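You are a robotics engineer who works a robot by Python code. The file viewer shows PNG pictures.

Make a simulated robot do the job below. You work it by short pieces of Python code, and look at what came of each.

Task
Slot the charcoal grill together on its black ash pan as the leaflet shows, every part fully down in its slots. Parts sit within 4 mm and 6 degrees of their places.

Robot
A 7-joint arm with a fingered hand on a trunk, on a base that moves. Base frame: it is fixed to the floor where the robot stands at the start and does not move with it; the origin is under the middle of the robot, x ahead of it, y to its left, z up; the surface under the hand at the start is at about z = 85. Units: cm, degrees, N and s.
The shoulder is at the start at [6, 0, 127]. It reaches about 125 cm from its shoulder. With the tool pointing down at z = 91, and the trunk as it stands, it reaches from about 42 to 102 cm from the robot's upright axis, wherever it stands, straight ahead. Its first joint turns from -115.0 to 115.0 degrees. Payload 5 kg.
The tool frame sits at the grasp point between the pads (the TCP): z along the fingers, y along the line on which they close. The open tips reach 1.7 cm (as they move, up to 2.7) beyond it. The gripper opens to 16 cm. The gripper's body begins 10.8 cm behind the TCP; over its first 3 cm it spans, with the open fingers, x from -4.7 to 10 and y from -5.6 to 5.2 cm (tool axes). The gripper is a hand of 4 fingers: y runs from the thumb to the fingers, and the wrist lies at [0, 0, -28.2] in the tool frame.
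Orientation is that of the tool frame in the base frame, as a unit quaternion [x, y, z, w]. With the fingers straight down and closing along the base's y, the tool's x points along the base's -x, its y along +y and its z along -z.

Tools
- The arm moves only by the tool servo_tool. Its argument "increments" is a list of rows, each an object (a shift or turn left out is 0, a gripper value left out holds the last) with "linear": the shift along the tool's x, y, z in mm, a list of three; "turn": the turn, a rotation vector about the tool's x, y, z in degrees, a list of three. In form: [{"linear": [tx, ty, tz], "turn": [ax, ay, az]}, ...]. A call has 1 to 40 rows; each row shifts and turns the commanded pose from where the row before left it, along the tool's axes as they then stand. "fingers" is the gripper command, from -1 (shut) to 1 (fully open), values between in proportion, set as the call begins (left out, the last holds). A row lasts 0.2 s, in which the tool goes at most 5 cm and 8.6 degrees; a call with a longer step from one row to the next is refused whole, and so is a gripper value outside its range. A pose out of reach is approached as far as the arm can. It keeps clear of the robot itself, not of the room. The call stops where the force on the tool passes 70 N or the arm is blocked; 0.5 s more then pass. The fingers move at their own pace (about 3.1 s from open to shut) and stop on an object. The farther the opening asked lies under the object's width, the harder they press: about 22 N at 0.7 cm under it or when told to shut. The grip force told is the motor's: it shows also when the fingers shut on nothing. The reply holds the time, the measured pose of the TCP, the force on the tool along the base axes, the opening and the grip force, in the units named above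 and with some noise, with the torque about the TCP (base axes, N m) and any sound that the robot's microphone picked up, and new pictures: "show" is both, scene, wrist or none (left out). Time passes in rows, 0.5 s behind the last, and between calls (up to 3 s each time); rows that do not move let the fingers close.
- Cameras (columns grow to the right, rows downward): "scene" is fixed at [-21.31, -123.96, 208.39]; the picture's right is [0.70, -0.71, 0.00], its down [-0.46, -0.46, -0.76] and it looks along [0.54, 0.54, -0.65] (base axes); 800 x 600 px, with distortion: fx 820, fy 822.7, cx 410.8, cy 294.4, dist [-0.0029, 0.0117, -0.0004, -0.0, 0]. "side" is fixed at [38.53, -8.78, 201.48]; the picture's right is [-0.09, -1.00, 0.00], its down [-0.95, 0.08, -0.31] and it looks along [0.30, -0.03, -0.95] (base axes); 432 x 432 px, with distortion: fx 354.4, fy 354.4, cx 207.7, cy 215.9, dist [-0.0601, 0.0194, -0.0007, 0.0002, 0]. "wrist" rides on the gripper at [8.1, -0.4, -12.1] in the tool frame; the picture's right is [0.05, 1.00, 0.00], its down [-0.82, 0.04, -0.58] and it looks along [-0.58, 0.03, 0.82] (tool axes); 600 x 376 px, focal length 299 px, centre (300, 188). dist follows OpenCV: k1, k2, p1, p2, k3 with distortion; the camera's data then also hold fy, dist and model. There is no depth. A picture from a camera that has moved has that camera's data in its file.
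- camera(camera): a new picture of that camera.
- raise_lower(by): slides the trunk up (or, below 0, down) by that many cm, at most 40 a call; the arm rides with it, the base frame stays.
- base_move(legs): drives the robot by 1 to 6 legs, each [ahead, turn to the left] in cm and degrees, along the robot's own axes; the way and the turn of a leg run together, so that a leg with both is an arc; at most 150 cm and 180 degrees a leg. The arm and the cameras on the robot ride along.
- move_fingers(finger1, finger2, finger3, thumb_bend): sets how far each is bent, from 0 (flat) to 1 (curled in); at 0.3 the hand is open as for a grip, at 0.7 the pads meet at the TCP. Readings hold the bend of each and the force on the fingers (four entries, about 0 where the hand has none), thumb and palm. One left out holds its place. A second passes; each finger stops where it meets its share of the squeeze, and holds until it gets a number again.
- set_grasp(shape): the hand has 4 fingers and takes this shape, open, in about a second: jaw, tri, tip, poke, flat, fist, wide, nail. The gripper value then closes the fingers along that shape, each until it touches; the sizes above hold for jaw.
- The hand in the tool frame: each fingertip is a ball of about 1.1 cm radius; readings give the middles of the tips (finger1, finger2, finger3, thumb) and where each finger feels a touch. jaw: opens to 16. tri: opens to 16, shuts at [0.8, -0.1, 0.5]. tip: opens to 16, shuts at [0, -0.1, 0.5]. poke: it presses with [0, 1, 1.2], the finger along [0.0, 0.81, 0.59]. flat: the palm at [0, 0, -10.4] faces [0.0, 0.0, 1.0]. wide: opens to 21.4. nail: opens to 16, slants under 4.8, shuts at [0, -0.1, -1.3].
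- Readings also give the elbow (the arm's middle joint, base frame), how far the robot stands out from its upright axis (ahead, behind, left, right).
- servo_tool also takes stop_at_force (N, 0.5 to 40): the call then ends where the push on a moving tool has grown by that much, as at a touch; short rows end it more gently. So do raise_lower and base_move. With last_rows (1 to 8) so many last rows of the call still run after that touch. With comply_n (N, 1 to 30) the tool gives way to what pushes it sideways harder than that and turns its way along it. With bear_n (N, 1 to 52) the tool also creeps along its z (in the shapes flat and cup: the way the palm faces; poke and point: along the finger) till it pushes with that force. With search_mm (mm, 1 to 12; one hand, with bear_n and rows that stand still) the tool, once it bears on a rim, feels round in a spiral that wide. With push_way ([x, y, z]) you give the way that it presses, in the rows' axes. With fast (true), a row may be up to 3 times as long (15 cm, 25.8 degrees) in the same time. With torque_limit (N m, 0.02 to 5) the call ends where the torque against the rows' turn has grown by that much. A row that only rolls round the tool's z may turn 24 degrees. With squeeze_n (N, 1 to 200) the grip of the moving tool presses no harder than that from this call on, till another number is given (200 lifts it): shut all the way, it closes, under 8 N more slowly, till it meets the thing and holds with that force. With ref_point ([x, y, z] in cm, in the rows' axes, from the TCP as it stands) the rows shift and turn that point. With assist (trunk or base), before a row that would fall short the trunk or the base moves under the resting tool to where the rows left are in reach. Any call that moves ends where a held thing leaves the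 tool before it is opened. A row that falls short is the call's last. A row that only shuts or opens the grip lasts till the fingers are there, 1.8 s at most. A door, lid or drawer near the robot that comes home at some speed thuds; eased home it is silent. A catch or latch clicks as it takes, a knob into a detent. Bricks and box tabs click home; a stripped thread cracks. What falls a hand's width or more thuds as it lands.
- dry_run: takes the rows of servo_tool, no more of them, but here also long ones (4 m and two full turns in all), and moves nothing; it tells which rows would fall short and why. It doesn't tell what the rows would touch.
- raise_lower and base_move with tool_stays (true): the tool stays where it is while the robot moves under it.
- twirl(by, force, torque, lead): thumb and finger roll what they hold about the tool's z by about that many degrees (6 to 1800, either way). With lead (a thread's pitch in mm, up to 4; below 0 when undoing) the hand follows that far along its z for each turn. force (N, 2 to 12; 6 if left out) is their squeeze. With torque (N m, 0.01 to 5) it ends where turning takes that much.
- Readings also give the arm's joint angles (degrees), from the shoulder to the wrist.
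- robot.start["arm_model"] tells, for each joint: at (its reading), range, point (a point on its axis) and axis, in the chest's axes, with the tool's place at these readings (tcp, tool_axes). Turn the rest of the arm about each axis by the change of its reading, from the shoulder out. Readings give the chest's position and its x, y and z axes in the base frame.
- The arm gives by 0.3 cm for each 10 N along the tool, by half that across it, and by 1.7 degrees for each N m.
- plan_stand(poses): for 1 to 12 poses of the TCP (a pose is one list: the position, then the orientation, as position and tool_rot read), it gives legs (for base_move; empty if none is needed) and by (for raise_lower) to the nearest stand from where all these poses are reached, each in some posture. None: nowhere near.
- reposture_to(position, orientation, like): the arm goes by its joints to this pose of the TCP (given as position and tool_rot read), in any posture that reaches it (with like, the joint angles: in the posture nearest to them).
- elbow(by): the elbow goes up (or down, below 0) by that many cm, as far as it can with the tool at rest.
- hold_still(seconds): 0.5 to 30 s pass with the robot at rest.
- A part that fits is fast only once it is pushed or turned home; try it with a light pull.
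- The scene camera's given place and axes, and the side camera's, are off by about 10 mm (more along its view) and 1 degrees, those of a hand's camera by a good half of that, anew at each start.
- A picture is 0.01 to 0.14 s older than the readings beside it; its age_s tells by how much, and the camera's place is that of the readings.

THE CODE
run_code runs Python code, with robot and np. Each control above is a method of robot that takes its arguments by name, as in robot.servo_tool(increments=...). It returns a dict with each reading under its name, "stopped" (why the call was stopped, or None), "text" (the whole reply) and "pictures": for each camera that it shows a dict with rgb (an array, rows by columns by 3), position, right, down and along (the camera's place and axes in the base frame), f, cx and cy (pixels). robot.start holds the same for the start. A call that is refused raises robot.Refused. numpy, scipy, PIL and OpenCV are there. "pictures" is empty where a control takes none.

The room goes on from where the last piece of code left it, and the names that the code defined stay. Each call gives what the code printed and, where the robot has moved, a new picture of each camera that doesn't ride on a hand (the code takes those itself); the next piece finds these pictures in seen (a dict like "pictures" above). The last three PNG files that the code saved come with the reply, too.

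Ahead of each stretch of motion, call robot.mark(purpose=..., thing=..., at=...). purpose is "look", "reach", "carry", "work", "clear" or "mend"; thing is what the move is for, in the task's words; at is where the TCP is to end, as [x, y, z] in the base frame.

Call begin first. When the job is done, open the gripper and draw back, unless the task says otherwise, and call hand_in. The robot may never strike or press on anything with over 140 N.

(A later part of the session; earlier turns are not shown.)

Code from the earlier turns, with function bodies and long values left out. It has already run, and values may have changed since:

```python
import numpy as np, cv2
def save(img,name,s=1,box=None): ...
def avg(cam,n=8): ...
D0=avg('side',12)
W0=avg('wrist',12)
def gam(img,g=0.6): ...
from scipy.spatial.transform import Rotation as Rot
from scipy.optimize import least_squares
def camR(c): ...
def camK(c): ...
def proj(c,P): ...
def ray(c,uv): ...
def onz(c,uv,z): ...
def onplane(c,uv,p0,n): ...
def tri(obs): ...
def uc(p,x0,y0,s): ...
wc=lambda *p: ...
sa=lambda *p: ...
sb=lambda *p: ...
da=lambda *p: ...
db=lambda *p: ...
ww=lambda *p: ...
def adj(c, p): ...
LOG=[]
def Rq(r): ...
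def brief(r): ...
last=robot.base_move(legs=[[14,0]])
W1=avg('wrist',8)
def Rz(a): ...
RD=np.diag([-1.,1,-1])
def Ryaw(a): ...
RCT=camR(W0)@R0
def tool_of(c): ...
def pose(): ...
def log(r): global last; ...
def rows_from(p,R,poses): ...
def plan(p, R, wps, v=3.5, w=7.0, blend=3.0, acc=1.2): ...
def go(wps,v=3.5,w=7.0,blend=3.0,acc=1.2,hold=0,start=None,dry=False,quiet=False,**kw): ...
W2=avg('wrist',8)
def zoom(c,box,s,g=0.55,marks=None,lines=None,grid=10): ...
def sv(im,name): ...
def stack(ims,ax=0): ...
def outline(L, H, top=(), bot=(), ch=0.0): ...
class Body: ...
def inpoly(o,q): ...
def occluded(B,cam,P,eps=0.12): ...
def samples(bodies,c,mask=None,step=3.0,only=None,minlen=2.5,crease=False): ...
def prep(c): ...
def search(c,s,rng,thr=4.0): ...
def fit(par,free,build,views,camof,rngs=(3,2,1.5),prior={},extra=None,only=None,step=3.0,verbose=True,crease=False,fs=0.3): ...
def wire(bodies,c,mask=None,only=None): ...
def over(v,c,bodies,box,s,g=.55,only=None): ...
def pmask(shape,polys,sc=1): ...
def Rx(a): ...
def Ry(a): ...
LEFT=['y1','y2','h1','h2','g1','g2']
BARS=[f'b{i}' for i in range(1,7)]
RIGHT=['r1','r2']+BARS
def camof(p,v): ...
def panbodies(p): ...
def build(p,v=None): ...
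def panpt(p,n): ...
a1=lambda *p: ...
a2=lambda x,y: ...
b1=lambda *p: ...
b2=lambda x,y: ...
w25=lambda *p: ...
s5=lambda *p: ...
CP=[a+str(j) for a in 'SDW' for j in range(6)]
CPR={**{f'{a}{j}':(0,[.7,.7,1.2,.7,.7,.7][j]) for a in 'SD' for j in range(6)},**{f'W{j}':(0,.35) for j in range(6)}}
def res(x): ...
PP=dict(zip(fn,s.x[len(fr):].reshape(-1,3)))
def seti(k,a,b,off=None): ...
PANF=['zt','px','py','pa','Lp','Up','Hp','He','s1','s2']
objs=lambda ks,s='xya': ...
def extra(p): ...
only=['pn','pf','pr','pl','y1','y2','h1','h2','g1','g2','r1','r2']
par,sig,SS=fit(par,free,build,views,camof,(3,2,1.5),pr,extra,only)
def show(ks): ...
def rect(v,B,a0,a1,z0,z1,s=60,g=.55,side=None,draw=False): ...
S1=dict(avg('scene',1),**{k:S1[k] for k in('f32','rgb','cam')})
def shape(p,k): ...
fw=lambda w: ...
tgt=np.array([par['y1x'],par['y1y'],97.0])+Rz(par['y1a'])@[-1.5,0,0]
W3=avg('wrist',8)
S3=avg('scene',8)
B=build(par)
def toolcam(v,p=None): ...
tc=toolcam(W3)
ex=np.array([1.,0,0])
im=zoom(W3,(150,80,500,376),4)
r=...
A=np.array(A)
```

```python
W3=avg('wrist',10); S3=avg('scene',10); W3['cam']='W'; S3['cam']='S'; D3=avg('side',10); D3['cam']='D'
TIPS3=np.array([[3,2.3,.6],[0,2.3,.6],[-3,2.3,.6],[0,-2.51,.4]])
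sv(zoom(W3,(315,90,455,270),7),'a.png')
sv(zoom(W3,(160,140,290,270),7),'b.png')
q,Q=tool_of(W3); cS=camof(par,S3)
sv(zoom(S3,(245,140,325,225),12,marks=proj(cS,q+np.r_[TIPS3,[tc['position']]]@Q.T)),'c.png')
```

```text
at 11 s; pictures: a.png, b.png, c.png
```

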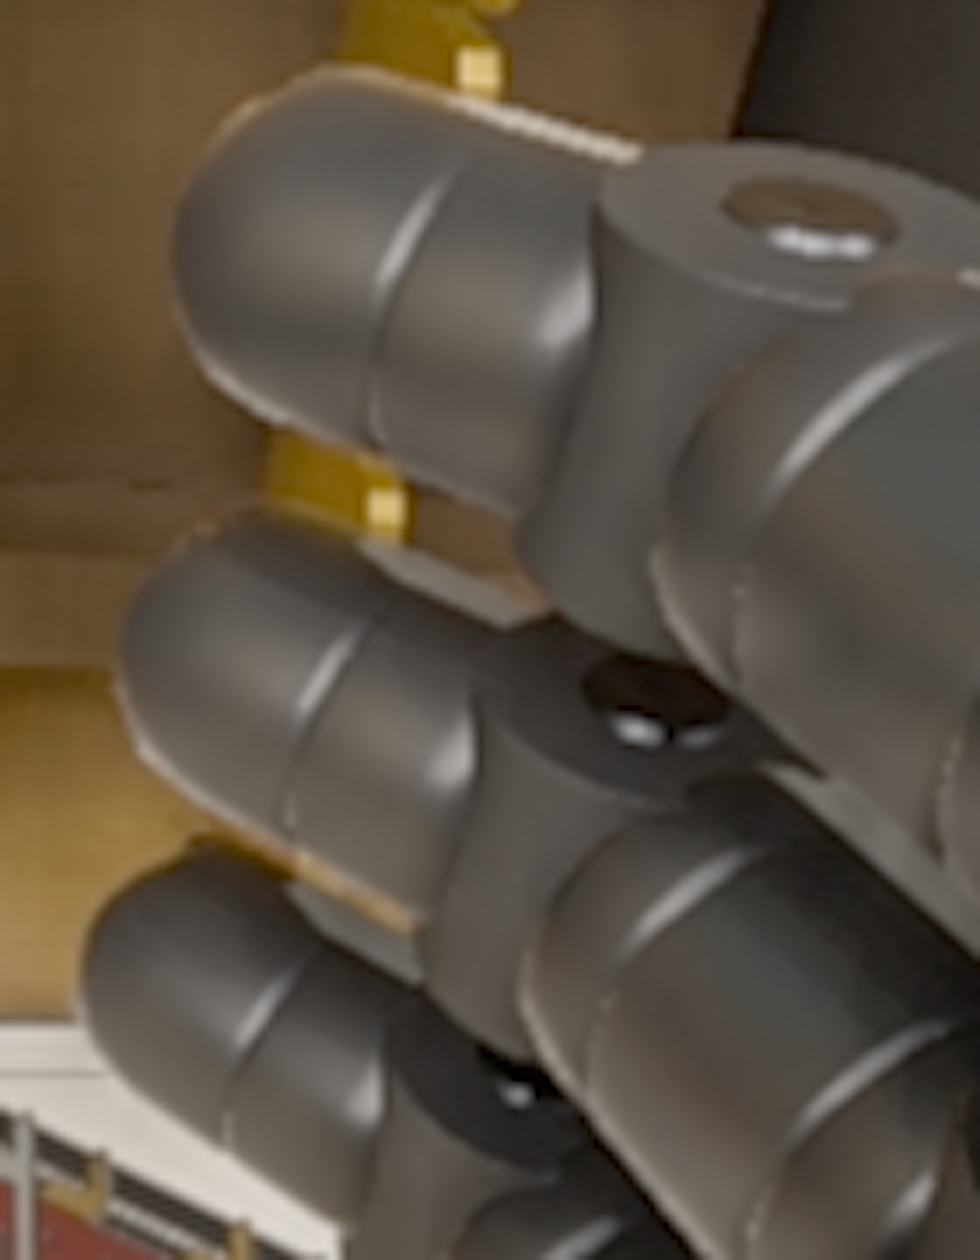

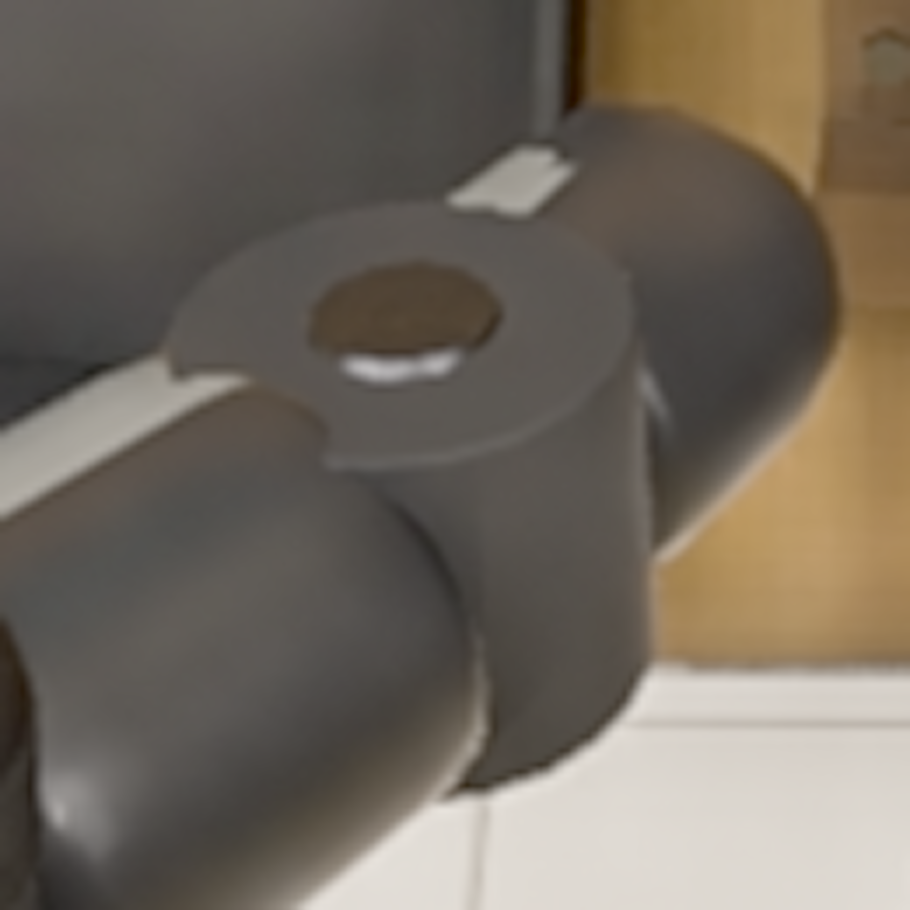

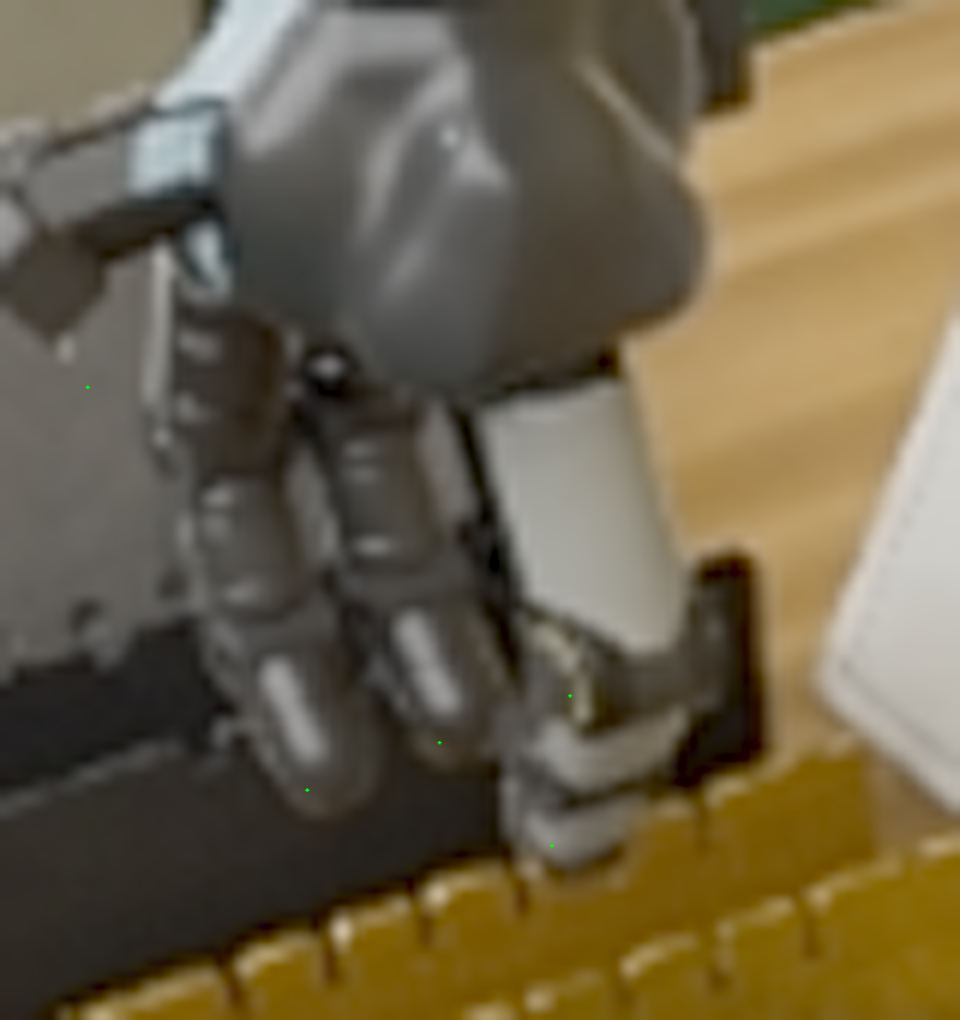

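```python
tc=toolcam(W3); fa=lambda *p:uc(p,315,90,7)
def tri3(uvs):
    obs=[]
    for x,uv in zip((3,0,-3),uvs):
        c=dict(tc); c['position']=tc['position']-[x,0,0]; obs.append((c,fa(*uv)))
    return tri(obs)
for n,uvs in dict(left=[(172,252),(117,672),(82,985)],seam=[(378,445),(290,845),(228,1143)],dip=[(808,210),(655,692),(535,1055)],top=[(335,66),(245,512),(198,843)]).items(): print(n,tri3(uvs))
sil={0:[(172,252),(190,185),(235,122),(285,88),(185,335),(225,390),(280,420)],1:[(117,672),(135,595),(185,545),(135,745),(185,792)],2:[(82,985),(100,915),(150,865),(105,1050),(150,1100)]}
tsil=[(838,300),(825,235),(770,165),(700,120),(825,370),(790,425)]
def res(x):
    r=[]
    for i,l in sil.items():
        d=ray(tc,[fa(*p) for p in l]); w=TIPS3[i]-x[:3]; r+=list(np.linalg.norm(w-(d@w)[:,None]*d,axis=1)-x[3])
    d=ray(tc,[uc(p,160,140,7) for p in tsil]); w=TIPS3[3]-x[:3]; r+=list(np.linalg.norm(w-(d@w)[:,None]*d,axis=1)-x[4])
    return r
s=least_squares(res,[8,-.4,-11.5,1.1,1.1]); print(s.x,np.round(s.fun,2))
```

```text
left (array([-0.54 ,  1.331, -0.133]), [array([-0. ,  0.4]), array([ 0.4, -0.8]), array([-0.3,  0.4])])
seam (array([-1.314,  2.502, -0.985]), [array([-1.2,  0.2]), array([ 0.3, -0.7]), array([0.6, 0.6])])
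dip (array([ 0.59 ,  4.212, -1.832]), [array([-0.8, -0.2]), array([-0.3,  0.1]), array([0.8, 0.2])])
top (array([0.439, 2.18 , 0.417]), [array([-1.5,  0.4]), array([ 1.2, -0.9]), array([0. , 0.6])])
[  8.12   -0.527 -11.231   1.035   1.258] [-0.01 -0.01  0.    0.02  0.01  0.01  0.    0.02  0.01 -0.02  0.05  0.02 -0.02 -0.02 -0.   -0.05 -0.02  0.    0.01 -0.02  0.03 -0.   -0.02]
at 11 s; pictures: none, as the robot has not moved
```

```python
W3['mask']=pmask((376,600),[[(50,940),(85,660),(180,560),(310,520),(420,450),(520,395),(610,375),(695,440),(680,520),(620,640),(440,730),(455,940)],
 [(1005,940),(1005,830),(900,690),(795,600),(810,430),(825,290),(900,235),(1150,290),(1300,385),(1500,440),(1500,940)]],2.5)
for n,v in(('W0',W0),('W1',W1),('W2',W2),('W3',W3)): v['id']=n
def camof(p,v):
    c=adj(v,np.array([p[v['cam']+str(j)] for j in range(6)]))
    if 'id' in v and v['id']+'_0' in p:
        d=np.array([p[f"{v['id']}_{j}"] for j in range(6)]); c['position']=c['position']+d[:3]
        Q=Rot.from_rotvec(np.radians(d[3:])).as_matrix()
        for k in('right','down','along'): c[k]=Q@c[k]
    return c
def vpar(n):
    for j in range(6): par.setdefault(f'{n}_{j}',0.)
    return [f'{n}_{j}' for j in range(6)]
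def vpr(n,a=.06,b=.06): return {f'{n}_{j}':(0,a if j<3 else b) for j in range(6)}
TC=np.array([8.1,-0.4,-12.15])
dW=RCT@(np.array([8.11,-0.5,-11.2])-TC); print(dW)
sh=Rz(-12)@RD@(RCT.T@(dW-np.array([par['W0'],par['W1'],par['W2']]))); print('world shift',sh)
for j in range(3): par[f'W{j}']=float(dW[j]); CPR[f'W{j}']=(float(dW[j]),.07)
for k in LEFT+RIGHT+['p']: par[k+'x']+=sh[0]; par[k+'y']+=sh[1]
for k in('zt','zl','zr'): par[k]+=sh[2]
for a,v in(('S',S1),('D',D0)):
    d=camR(v)@sh
    for j in range(3): par[f'{a}{j}']+=d[j]
D3['mask']=pmask((432,432),[[(0,120),(140,120),(146,240),(190,432),(0,432)]])
views=dict(W0=W0,W1=W1,W2=W2,W3=W3,S1=S1,D0=D0,D3=D3)
VP=sum([vpar(n) for n in('W0','W1','W2','W3')],[])
SHP=['Ly','Hy','Lh','Hh','Lg','Hg','Lr','Hr','zl','zr','t','sw','sm','se','ny']
free=CP+VP+PANF+objs(['y1','y2','h1','h2','g1','g2','r1','r2'],'xyal')+SHP
pr={k:(None,.5) for k in free}; pr.update(CPR)
for n in('W0','W1','W2','W3'): pr.update(vpr(n))
pr.update({k+'l':(0,1.) for k in LEFT+RIGHT})
par,sig,SS=fit(par,free,build,views,camof,(2.5,1.5,1.2),pr,None,only)
show(free)
tc=toolcam(W3); print(tc['position'])
for n,uv,x in[('f1 dip',fa(808,210),4.13),('f1 pip',w25(1345,455),4.3),('th dip',uc((405,318),160,140,7),1.3),('th pip',w25(243,615),1.6)]: print(n,onplane(tc,uv,[x,0,0],ex))
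for n,uv,x in[('open f1 dip',w25(1412,337),4.13),('open th dip',w25(210,457),1.3),('open th pip',w25(158,637),1.6)]: print(n,onplane(tc,uv,[x,0,0],ex))
```

```text
[-0.1   -0.56   0.768]
world shift [-0.583  0.066 -0.639]
{'W0': (373, 0.1), 'W1': (332, 0.16), 'W2': (563, 0.12), 'W3': (470, 0.13), 'S1': (561, 0.16), 'D0': (327, 0.22), 'D3': (199, 0.19)}
S0 -0.49±0.29; S1 0.01±0.23; S2 1.16±0.23; S3 0.32±0.07; S4 0.17±0.08; S5 -0.15±0.08; D0 0.29±0.23; D1 0.48±0.32; D2 -0.18±0.14; D3 -0.78±0.15; D4 0.19±0.10; D5 -0.25±0.09; W0 -0.12±0.06; W1 -0.53±0.06; W2 0.78±0.07; W3 -0.29±0.05; W4 -0.62±0.06; W5 0.19±0.08; W0_0 -0.01±0.04; W0_1 0.05±0.04; W0_2 -0.00±0.04; W0_3 -0.02±0.04; W0_4 -0.04±0.05; W0_5 0.02±0.03; W1_0 0.02±0.04; W1_1 0.07±0.04; W1_2 -0.01±0.03; W1_3 -0.03±0.04; W1_4 -0.03±0.05; W1_5 -0.01±0.03; W2_0 0.02±0.04; W2_1 -0.11±0.04; W2_2 0.00±0.03; W2_3 0.05±0.04; W2_4 0.03±0.04; W2_5 -0.05±0.03; W3_0 -0.03±0.04; W3_1 -0.02±0.04; W3_2 0.02±0.04; W3_3 -0.00±0.05; W3_4 0.02±0.05; W3_5 0.02±0.04; zt 85.00±0.09; px 73.10±0.07; py -5.04±0.07; pa -16.68±0.09; Lp 30.00±0.04; Up 7.83±0.01; Hp 3.52±0.03; He 2.01±0.03; s1 6.00±0.03; s2 12.49±0.02; y1x 76.89±0.08; y1y 14.66±0.07; y1a -10.79±0.09; y1l 1.63±0.09; y2x 77.71±0.08; y2y 19.01±0.08; y2a -10.37±0.13; y2l 0.53±0.14; h1x 78.55±0.08; h1y 23.45±0.08; h1a -10.78±0.13; h1l 0.36±0.23; h2x 79.38±0.09; h2y 27.92±0.09; h2a -10.82±0.21; h2l 1.41±0.40; g1x 80.24±0.10; g1y 32.35±0.10; g1a -10.68±0.23; g1l 0.84±0.29; g2x 81.00±0.10; g2y 36.73±0.12; g2a -11.20±0.23; g2l 0.26±0.38; r1x 88.97±0.11; r1y -52.18±0.09; r1a 79.26±0.10; r1l 0.19±0.25; r2x 92.85±0.12; r2y -52.91±0.10; r2a 79.20±0.11; r2l -0.08±0.37; Ly 18.87±0.03; Hy 5.26±0.02; Lh 18.83±0.05; Hh 7.61±0.05; Lg 18.66±0.05; Hg 14.50±0.05; Lr 33.26±0.04; Hr 8.48±0.04; zl 85.32±0.09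; zr 85.84±0.10; t 0.31±0.00; sw 0.38±0.01; sm 0.67±0.39; se 0.35±0.31; ny 2.21±0.01
[  8.101  -0.543 -11.229]
f1 dip [[ 4.13   4.165 -1.171]]
f1 pip [[ 4.3    5.298 -5.247]]
th dip [[ 1.3   -3.534 -1.687]]
th pip [[ 1.6   -6.072 -5.301]]
open f1 dip [[ 4.13   8.429 -1.973]]
open th dip [[ 1.3   -8.574 -1.863]]
open th pip [[ 1.6   -6.791 -5.661]]
at 11 s; pictures: none, as the robot has not moved
```

```python
par.update(zl=85.8,zr=85.8,Hy=4.8,Hh=7.15,Hg=14.05,Hr=8.5,t=0.3,sw=0.37,sm=0.76,se=0.45,ny=2.2,dyt=1.45,dyb=1.15)
for k in LEFT: par[k+'l']=0.3
free=[k for k in free if k not in('zl','zr','t','sw','sm','se','ny')]
par,sig,SS=fit(par,free,build,views,camof,(2,1.5,1.2),pr,None,only)
show([k for k in free if k not in VP and k not in CP])
B=build(par)
sv(stack([over(W3,camof(par,W3),B,(230,0,420,130),7),over(W2,camof(par,W2),B,(470,0,600,90),8)]),'a.png')
```

```text
{'W0': (369, 0.1), 'W1': (335, 0.17), 'W2': (534, 0.11), 'W3': (465, 0.13), 'S1': (550, 0.15), 'D0': (322, 0.21), 'D3': (192, 0.17)}
zt 85.12±0.03; px 73.11±0.07; py -4.99±0.07; pa -16.71±0.09; Lp 29.95±0.03; Up 7.82±0.01; Hp 3.56±0.02; He 2.07±0.02; s1 6.00±0.02; s2 12.49±0.02; y1x 76.88±0.08; y1y 14.68±0.07; y1a -10.82±0.09; y1l 1.56±0.07; y2x 77.69±0.08; y2y 18.98±0.08; y2a -10.33±0.12; y2l -0.18±0.15; h1x 78.48±0.08; h1y 23.36±0.08; h1a -10.72±0.13; h1l 0.21±0.24; h2x 79.34±0.09; h2y 27.84±0.09; h2a -10.70±0.21; h2l 1.30±0.45; g1x 80.17±0.10; g1y 32.24±0.10; g1a -10.57±0.23; g1l 0.72±0.29; g2x 80.92±0.10; g2y 36.60±0.12; g2a -11.15±0.23; g2l 0.11±0.39; r1x 89.03±0.11; r1y -52.15±0.09; r1a 79.17±0.10; r1l -0.15±0.24; r2x 92.90±0.12; r2y -52.90±0.09; r2a 79.10±0.11; r2l -0.38±0.36; Ly 18.81±0.02; Hy 4.94±0.02; Lh 18.85±0.05; Hh 7.46±0.05; Lg 18.67±0.05; Hg 14.37±0.05; Lr 33.29±0.04; Hr 8.56±0.04
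at 11 s; pictures: a.png
```

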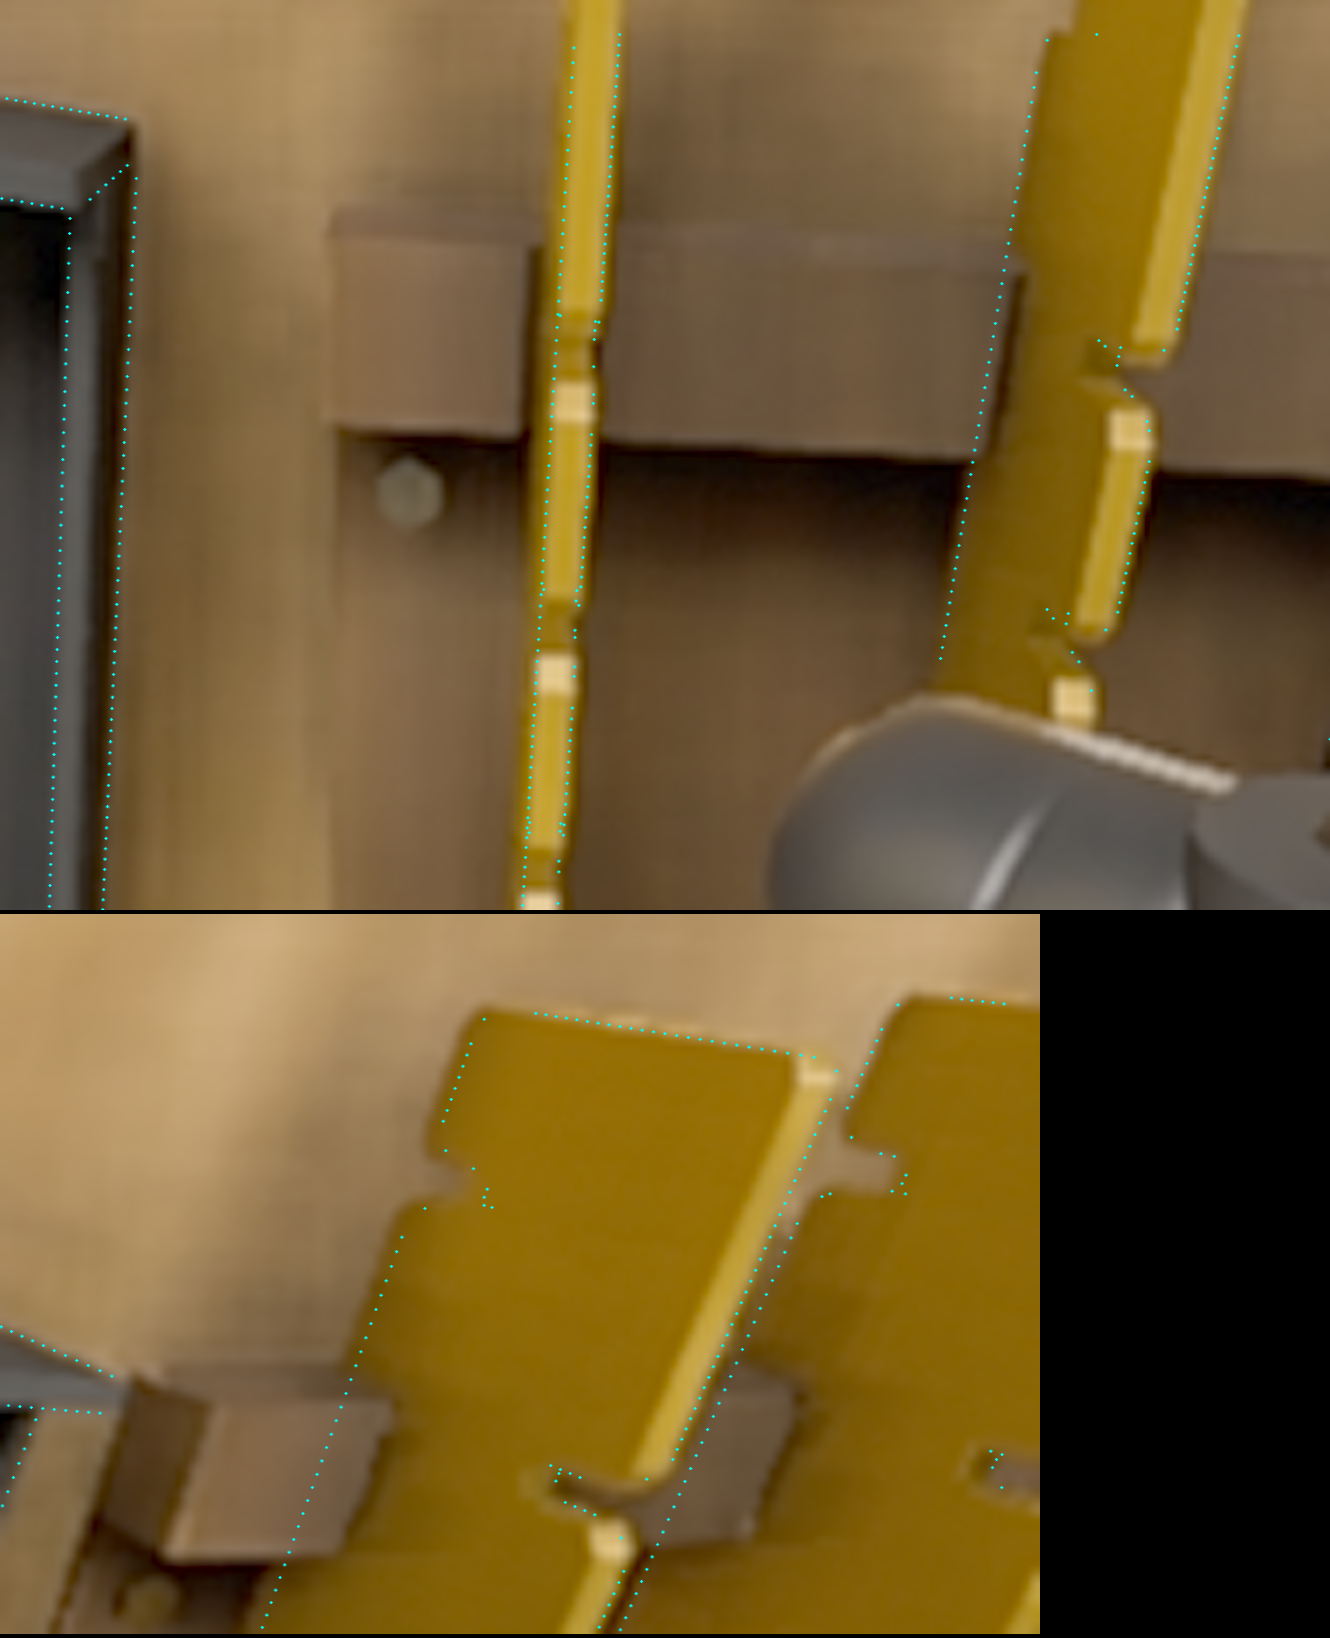

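```python
for k in LEFT+RIGHT: par[k+'l']=0.
par['y1y']-=0.13; par['zl']=par['zr']=par['zt']+0.7
free=[k for k in free if not(k.endswith('l') and len(k)==3)]+['zl','zr']
pr.update(zl=(None,.05),zr=(None,.05))
par,sig,SS=fit(par,free,build,views,camof,(1.5,1.2),pr,None,only)
show([k for k in free if k not in VP and k not in CP])
def Rtilt(a,roll=0,pitch=0): return Ryaw(a)@Ry(pitch)@Rx(roll)
a=-10.7; Rg=Rtilt(a,-4.6)
print('tool y',Rg[:,1],'tool z',Rg[:,2])
```

```text
{'W0': (374, 0.1), 'W1': (340, 0.18), 'W2': (552, 0.12), 'W3': (436, 0.14), 'S1': (556, 0.16), 'D0': (321, 0.22), 'D3': (192, 0.18)}
zt 85.12±0.04; px 73.12±0.07; py -5.01±0.07; pa -16.67±0.09; Lp 29.97±0.03; Up 7.83±0.01; Hp 3.55±0.02; He 2.05±0.02; s1 6.00±0.02; s2 12.50±0.02; y1x 76.84±0.07; y1y 14.55±0.07; y1a -10.64±0.10; y2x 77.69±0.08; y2y 18.98±0.08; y2a -10.37±0.12; h1x 78.51±0.08; h1y 23.37±0.08; h1a -10.71±0.13; h2x 79.33±0.09; h2y 27.72±0.08; h2a -10.75±0.21; g1x 80.15±0.10; g1y 32.15±0.09; g1a -10.57±0.23; g2x 80.94±0.10; g2y 36.62±0.10; g2a -11.06±0.22; r1x 89.05±0.11; r1y -52.17±0.09; r1a 79.25±0.10; r2x 92.89±0.11; r2y -52.91±0.09; r2a 79.18±0.11; Ly 18.80±0.02; Hy 5.01±0.01; Lh 18.85±0.05; Hh 7.46±0.02; Lg 18.68±0.05; Hg 14.33±0.04; Lr 33.30±0.04; Hr 8.53±0.02; zl 85.71±0.04; zr 85.88±0.04
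tool y [0.185 0.979 0.08 ] tool z [ 0.015  0.079 -0.997]
at 11 s; pictures: none, as the robot has not moved
```

```python
GP=np.array([0,0,0.5])
g=np.array([par['y1x'],par['y1y'],par['zl']+par['Hy']-1.0])
tg=g-Rg@GP
robot.mark(purpose='reach',thing='first yellow bearer',at=list(map(float,tg)))
r=go([(tg+[0,0,3.0],Rg),(tg,Rg)],v=1.2,blend=1.0,acc=.6,fingers=fw(1.0),stop_at_force=6)
W4=avg('wrist',4); W4['cam']='W'
sv(over(W4,camof(par,W4),build(par),(150,0,500,300),4,only=['y1','y2']),'a.png')
```

```text
rows 7 at [76.773 14.714 90.238] err [-0.058  0.202  0.022] rot err [ 0.014 -0.187 -0.101]
t 14.5 pos [76.68, 14.59, 90.12] q [0.094, 0.995, 0.04, 0.005] F [0.0, 0.2, 0.0] M [-0.01, 0.0, 0.03] w 0.85 gf 0.1 stop None
  ff [0.0, 0.0, 0.0, 0.0, 0.0, 0.0] tips [[2.99, 1.61, 0.68], [0.03, 1.5, 0.73], [-2.99, 1.47, 0.7], [0.0, -1.74, 0.37]] j [-2.1, 44.5, 12.5, 116.3, -13.9, 18.6, -55.2] snd None
at 14 s; pictures: scene, side, a.png
```

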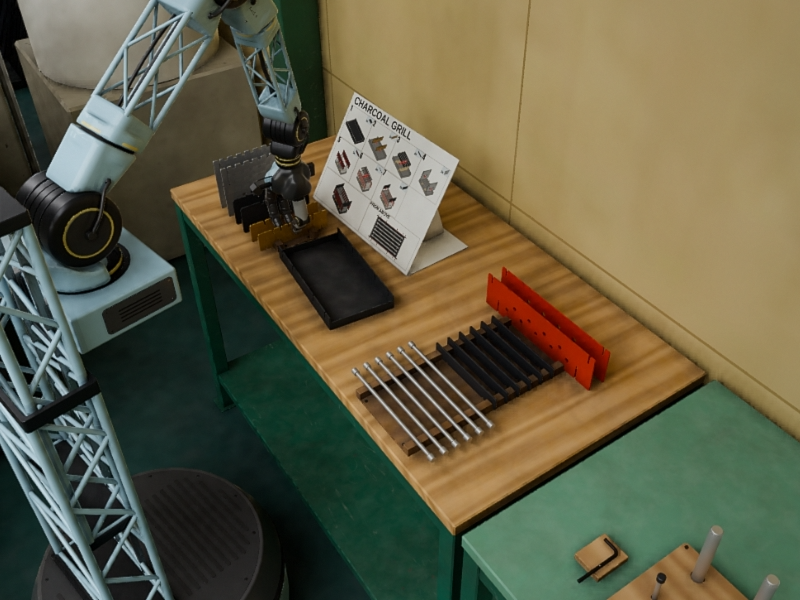

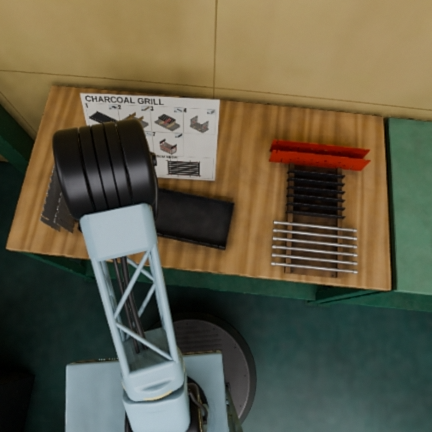

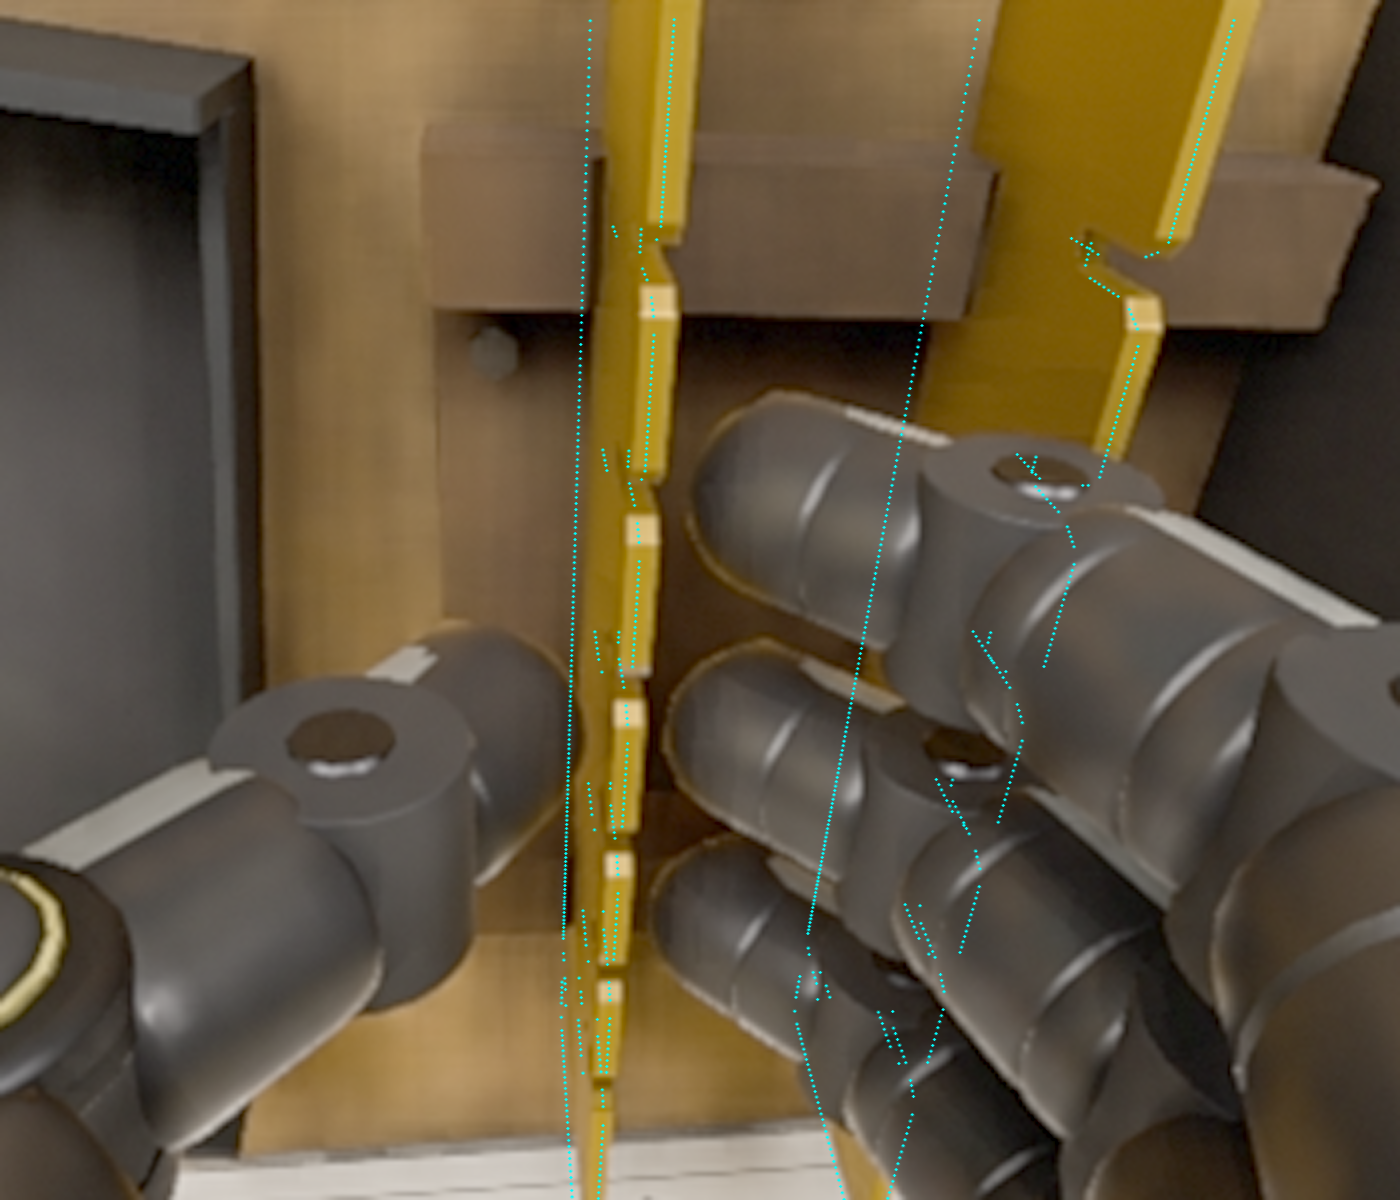

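```python
src2=r'''
RODS=[f'o{i}' for i in range(1,7)]; ALL=LEFT+RIGHT+RODS
PS='xyzalp'
def panT(p,ps=''): return np.array([p['px'+ps],p['py'+ps],p['zt']]),Rz(p['pa'+ps])
def bpose(p,k,s,ps=''):
    if s=='':
        return np.array([p[k+'x'],p[k+'y'],p['zl'] if k in LEFT else p['zo'] if k in RODS else p['zr']]),Rz(p[k+'a'])
    n=f'{k}@{s}_'; q=np.array([p[n+'x'],p[n+'y'],p[n+'z']]); R=Rz(p[n+'a'])@Ry(p[n+'p'])@Rx(p[n+'l'])
    if s[0]=='A':
        c,Q=panT(p,ps); return c+Q@q,Q@R
    return q,R
def setpose(k,s,q,R):
    a,pp,l=Rot.from_matrix(R).as_euler('ZYX',degrees=True); n=f'{k}@{s}_'
    par.update(zip([n+c for c in PS],map(float,[q[0],q[1],q[2],a,l,pp]))); return [n+c for c in PS]
def rodshape(p):
    L,r,h,R=p['Lo']/2,p['do']/2,p['lh'],p['dh']/2
    return np.array([(-L,-R),(-L+h,-R),(-L+h,-r),(L-h,-r),(L-h,-R),(L,-R),(L,R),(L-h,R),(L-h,r),(-L+h,r),(-L+h,R),(-L,R)])
def build(p,v=None):
    st=v.get('st',{}) if v is not None else ST; ps=st.get('pan','')
    B=panbodies({**p,'px':p['px'+ps],'py':p['py'+ps],'pa':p['pa'+ps]} if ps else p); sh={}
    for k in ALL:
        if v is not None and 'keep' in v and k not in v['keep']: continue
        q,R=bpose(p,k,st.get(k,''),ps)
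        if k[0]=='o':
            ax=R[:,0]; w=(v['position'] if v is not None else q+[0,0,100])-q; w=w-ax*(w@ax); w/=np.linalg.norm(w)
            B[k]=Body(rodshape(p),0.002,q,np.c_[ax,w,np.cross(ax,w)])
        else:
            if k[0] not in sh: sh[k[0]]=shape(p,k[0])
            B[k]=Body(sh[k[0]],p['t'],q,R)
    return B
def handcaps(tips):
    caps=[]
    for i,tp in enumerate(np.array(tips)):
        x=tp[0]
        if i<3: f=(tp[1]-2.3)/6.75; d=np.array([x,4.17+f*4.26,tp[2]-1.8-f*.8]); pp=np.array([x,5.3+f*1.4,-5.25-f*.45]); b=np.array([x,4.6,-9.8]); rs=(1.2,1.55,1.7,1.7)
        else: f=(-tp[1]-2.51)/6.6; d=np.array([x,-3.53-f*5.04,tp[2]-2.1-f*.15]); pp=np.array([x,-6.07-f*.9,-5.3-f*.36]); b=np.array([x,-4.3,-9.8]); rs=(1.4,1.8,2.15,2.0)
        ch=[tp,d,pp,b]
        for j in range(3): caps.append((ch[j],ch[j+1],rs[j],rs[j+1]))
    return caps
def handmask(c,q,Q,tips,wrist=True,grow=2):
    m=np.zeros(c['rgb'].shape[:2],np.uint8); caps=handcaps(tips)
    if not wrist: caps+=[(np.array([0,0,-14.]),np.array([0,0,-45.]),7.5,7),(np.array([4,0,-14.]),np.array([9,0,-13.5]),2.5,2.8)]
    th=np.linspace(0,2*np.pi,14,endpoint=False)
    for a,b,r0,r1 in caps:
        P=[]
        for e,r in((a,r0),(b,r1)):
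            w=q+Q@e-c['position']; d=np.linalg.norm(w); w/=d; u=np.cross(w,[.3,.5,.8]); u/=np.linalg.norm(u); v=np.cross(w,u)
            X=q+Q@e+r/np.sqrt(max(.2,1-(r/d)**2))*(np.outer(np.cos(th),u)+np.outer(np.sin(th),v))
            dz=(X-c['position'])@c['along']; X=X+np.outer(np.maximum(0,0.7-dz),c['along']); P.append(proj(c,X))
        cv2.fillConvexPoly(m,cv2.convexHull(np.clip(np.concatenate(P),-5000,5000).astype(np.int32)),1)
    return cv2.dilate(m,np.ones((2*grow+1,2*grow+1),np.uint8))>0
NV=[10]
def setcam(v,q,Q):
    v['position']=q+Q@TC; Rc=RCT@Q.T; v['right'],v['down'],v['along']=Rc
def snap(n=4,scene=True):
    NV[0]+=1; i=NV[0]; w=avg('wrist',n); w['cam']='W'; w['id']=f'W{i}'; w['state']=w['id']; w['st']=dict(ST); vpar(w['id'])
    w['read']=(np.array(last['position']),Rq(last)); w['camread']=tool_of(w); w['cmd']=(CMD[0].copy(),CMD[1].copy()); w['tips']=np.array(last['fingertips'])
    # first guess: mean of both readings and the command
    q=(w['read'][0]+w['camread'][0]+w['cmd'][0])/3; Q=Rot.from_matrix(np.array([w['read'][1],w['camread'][1],w['cmd'][1]])).mean().as_matrix()
    setcam(w,q,Q); w['mask']=handmask(camof(par,w),q,Q,w['tips'])
    s=None
    if scene:
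        s=avg('scene',n+2); s['cam']='S'; s['state']=f'S{i}'; s['st']=dict(ST); s['mask']=handmask(camof(par,s),q,Q,w['tips'],False,1)
    VIEWS[w['id']]=w
    return w,s
def truetool(w,p=None):
    p=p or par; q,Q=tool_of(w); d=np.array([p[f"{w['id']}_{j}"] for j in range(6)]); D=Rot.from_rotvec(np.radians(d[3:])).as_matrix()
    c0=adj(w,np.array([p['W'+str(j)] for j in range(6)]))['position']
    return c0+d[:3]+D@(q-c0),D@Q
def rv(A,B): return np.degrees(Rot.from_matrix(A@B.T).as_rotvec())
def locate(w,s=None,free=(),prior={},only=None,rngs=(4,2.5,1.5),crease=True):
    global par,sig
    vs={'w':w}
    if s is not None: vs['s']=s
    if only is not None:
        for v in vs.values(): v['only']=only
    if s is not None: s['rs']=0.6
    vp=vpar(w['id']); par,sig,SS=fit(par,vp+list(free),build,vs,camof,rngs,{**vpr(w['id'],.09,.12),**prior},None,only,crease=crease)
    q,Q=truetool(w)
    print('tool',q,'| -cmd',q-w['cmd'][0],rv(Q,w['cmd'][1]),'| -read',q-w['read'][0],'| -cam',q-w['camread'][0],'sig',np.array([sig[k] for k in vp]))
    return q,Q
def mv(wps,**kw):
    global CMD
    dry=kw.get('dry'); kw.setdefault('quiet',True)
    r=go(wps,start=CMD,**kw)
    if dry: return r
    if r['stopped']:
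        q,Q=pose(); CMD=((q+np.array(r['position']))/2,Rot.from_matrix(np.array([Q,Rq(r)])).mean().as_matrix())
    else: CMD=(np.array(wps[-1][0],float),wps[-1][1])
    brief2(r); return r
def brief2(r):
    print(f"t {r['time_s']} pos {r['position']} cmd {CMD[0]} F {r.get('mean force',r['force'])} M {r['moment']} w {r['gripper_width']} gf {r['gripper_force']} ff {r['finger forces']} tips {[t[1:] for t in r['fingertips']]} j7 {r['joint angles'][6]}", 'STOP '+str(r['stopped']) if r['stopped'] else '')
    for l in r['text'].split('\n'):
        if any(a in l for a in('sound','touch','short','heard','click','thud')): print('   ',l)
def still(n=3,**kw):
    r=log(robot.servo_tool(increments=[{'linear':[0,0,0]}]*n,**kw)); brief2(r); return r
'''
open('lib2.py','w').write(src2); exec(src2)
ST={}; VIEWS={}
par.update(zo=87.35,Lo=28.0,do=0.65,lh=1.0,dh=1.1)
for i in range(6):
    a_=PP['rod1r']+(PP['rod6r']-PP['rod1r'])*i/5; b_=PP['rod1l']+(PP['rod6l']-PP['rod1l'])*i/5; seti(f'o{i+1}',a_+[-.45,.15,0],b_+[-.45,.15,0])
for k in BARS: par[k+'x']-=0.0; par[k+'y']+=0.1
for n,v in views.items(): v['state']=n; v['st']={}
CMD=(tg,Rg)
W4,S4=snap()
q,Q=locate(W4,None,only=['pn','pf','pl','y1','y2','h1'],rngs=(6,3,1.5))
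sv(over(W4,camof(par,W4),build(par,W4),(0,0,600,376),2.2),'a.png')
```

```text
{'w': (660, 0.27)}
tool [76.835 14.533 90.227] | -cmd [0.004 0.021 0.011] [ 0.077 -0.079  0.076] | -read [ 0.155 -0.057  0.107] | -cam [ 0.062 -0.181 -0.011] sig [0.007 0.004 0.004 0.016 0.031 0.012]
at 14 s; pictures: a.png
```

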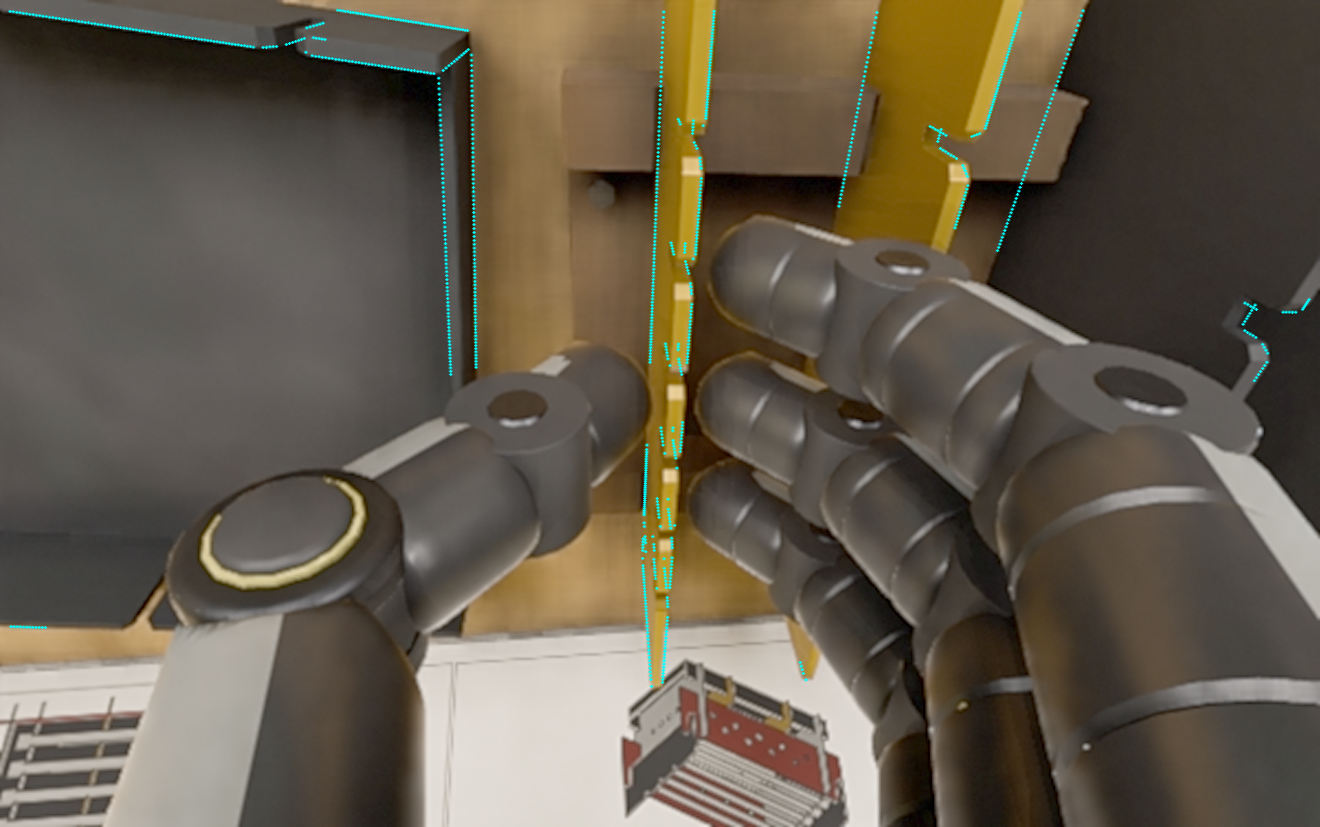

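```python
CMD=truetool(W4)
r=still(2,fingers=-1)
q0,R0_=bpose(par,'y1',''); HAND=(CMD[1].T@(q0-CMD[0]),CMD[1].T@R0_)
def tool_for(q,R,H=None):
    H=H or HAND; Q=R@H[1].T; return q-Q@H[0],Q
def asm(u,v,z,a=0):
    c,Q=panT(par,ST.get('pan','')); return c+Q@np.array([u,v,z],float),Q@Rz(a)
hov=tool_for(*asm(0,-6,par['Hp']+0.8))
robot.mark(purpose='carry',thing='first yellow bearer',at=list(map(float,hov[0]-[0,0,3.8])))
r=mv([(CMD[0]+[0,0,2.2],CMD[1])],v=1.0,acc=.5)
```

```text
t 16.2 pos [76.82, 14.46, 90.29] cmd [76.835 14.533 90.227] F [-0.12, -0.02, 0.17] M [0.04, -0.01, -0.01] w 0.0 gf 21.9 ff [6.6, 6.8, 6.8, 0.1, 18.8, 0.1] tips [[0.85, 0.59], [0.85, 0.62], [0.94, 0.57], [-1.08, 0.42]] j7 -55.3 
    touch: [[3.02, 0.1, 0.6], [0.01, 0.07, 0.57], [-2.89, 0.03, 0.64], [0.04, -0.14, 0.42]]
t 18.0 pos [76.74, 14.54, 92.44] cmd [76.835 14.533 92.427] F [-0.4, 0.2, -2.3] M [-0.01, -0.01, 0.0] w 0.0 gf 22.4 ff [6.5, 6.5, 6.6, 0.0, 19.5, 0.0] tips [[0.85, 0.59], [0.85, 0.62], [0.94, 0.57], [-1.08, 0.42]] j7 -55.4 
    touch: [[3.02, 0.11, 0.53], [-0.02, 0.07, 0.49], [-2.96, 0.12, 0.45], [-0.02, -0.23, 0.42]]
at 18 s; pictures: scene, side
```

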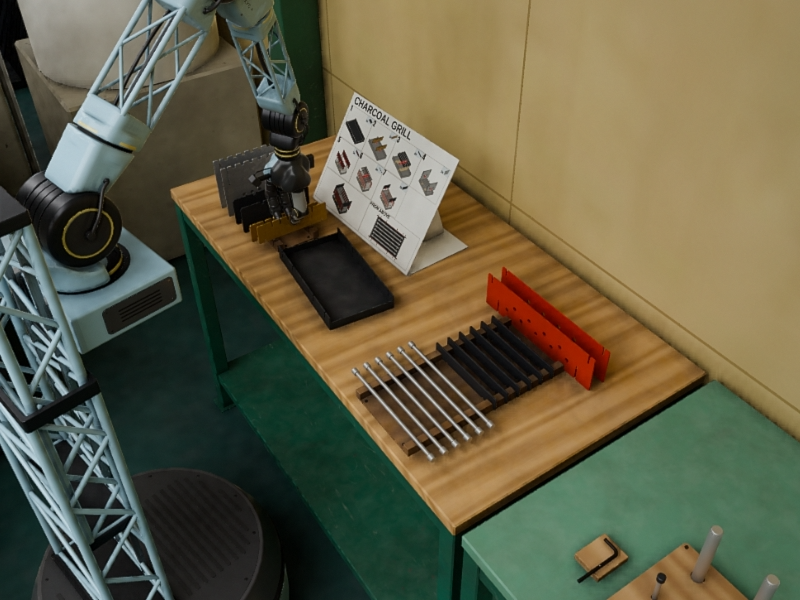

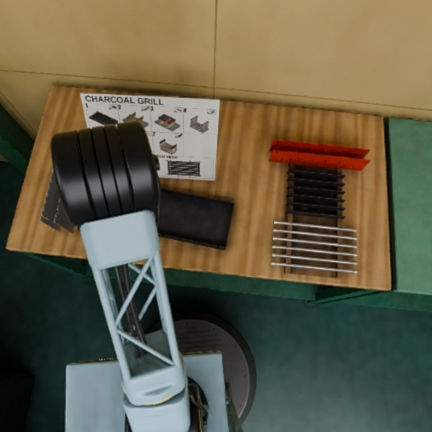

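```python
def held(k,tag):
    # new free state for the held part, from the hand's pose
    q=CMD[0]+CMD[1]@HAND[0]; R=CMD[1]@HAND[1]; ST[k]=tag; return setpose(k,tag,q,R)
def rel(k,s=None):
    q,R=bpose(par,k,s or ST[k],ST.get('pan','')); c,Q=panT(par,ST.get('pan','')); a,p_,l=Rot.from_matrix(Q.T@R).as_euler('ZYX',degrees=True)
    return Q.T@(q-c),np.array([a,p_,l])
PAN=['pn','pf','pr','pl']
def measure(k,others=(),scene=True,rngs=(4,2.5,1.5),sp=(.2,.2,.2,1,3,1)):
    global CMD,HAND
    fr=held(k,f'H{NV[0]+1}'); w,s=snap(scene=scene)
    q,Q=locate(w,s,fr,{n:(None,sg) for n,sg in zip(fr,sp)},PAN+[k]+list(others),rngs)
    b,R=bpose(par,k,ST[k]); old=HAND; HAND=(Q.T@(b-q),Q.T@R); CMD=(q,Q)
    print(k,'in pan frame',*rel(k),'(yaw,pitch,lean) sig',np.array([sig[n] for n in fr]),'| moved in hand',R.T@Q@(HAND[0]-old[0]),R.T@Q@rv(HAND[1],old[1]))
    return w,s
def sbox(P,r=(60,45)):
    u=proj(camof(par,S1),P)[0].astype(int); return (u[0]-r[0],u[1]-r[1],u[0]+r[0],u[1]+r[1])
up=np.array([CMD[0][0],CMD[0][1],hov[0][2]+1.0])
r=mv([(up,CMD[1]),(hov[0]+[0,0,1.0],hov[1]),hov],v=3.0,blend=1.5,acc=.8)
w,s=measure('y1')
sv(over(w,camof(par,w),build(par,w),(100,0,500,330),3.2),'a.png')
sv(over(s,camof(par,s),build(par,s),sbox(asm(0,-4,5)[0],(70,55)),7),'b.png')
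```

```text
t 21.3 pos [71.06, -10.83, 94.05] cmd [ 71.396 -10.777  93.988] F [-0.8, 0.3, -1.9] M [0.05, 0.03, -0.04] w 0.0 gf 22.5 ff [6.5, 6.5, 6.6, 0.0, 19.5, 0.0] tips [[0.85, 0.59], [0.85, 0.62], [0.94, 0.57], [-1.08, 0.42]] j7 -75.1 
    touch: [[3.07, 0.04, 0.54], [-0.01, 0.15, 0.56], [-3.05, 0.15, 0.55], [-0.02, -0.2, 0.49]]
{'w': (336, 0.2), 's': (219, 0.15)}
tool [ 71.227 -10.814  94.104] | -cmd [-0.169 -0.036  0.116] [-0.264  0.115 -0.128] | -read [0.167 0.016 0.054] | -cam [ 0.024 -0.022 -0.043] sig [0.031 0.035 0.024 0.072 0.081 0.044]
y1 in pan frame [-0.27  -6.219  4.492] [-0.272  0.706 -2.217] (yaw,pitch,lean) sig [0.027 0.015 0.022 0.053 0.104 0.152] | moved in hand [-0.115 -0.114  0.019] [-1.931  0.675 -0.129]
at 21 s; pictures: scene, side, a.png, b.png
```

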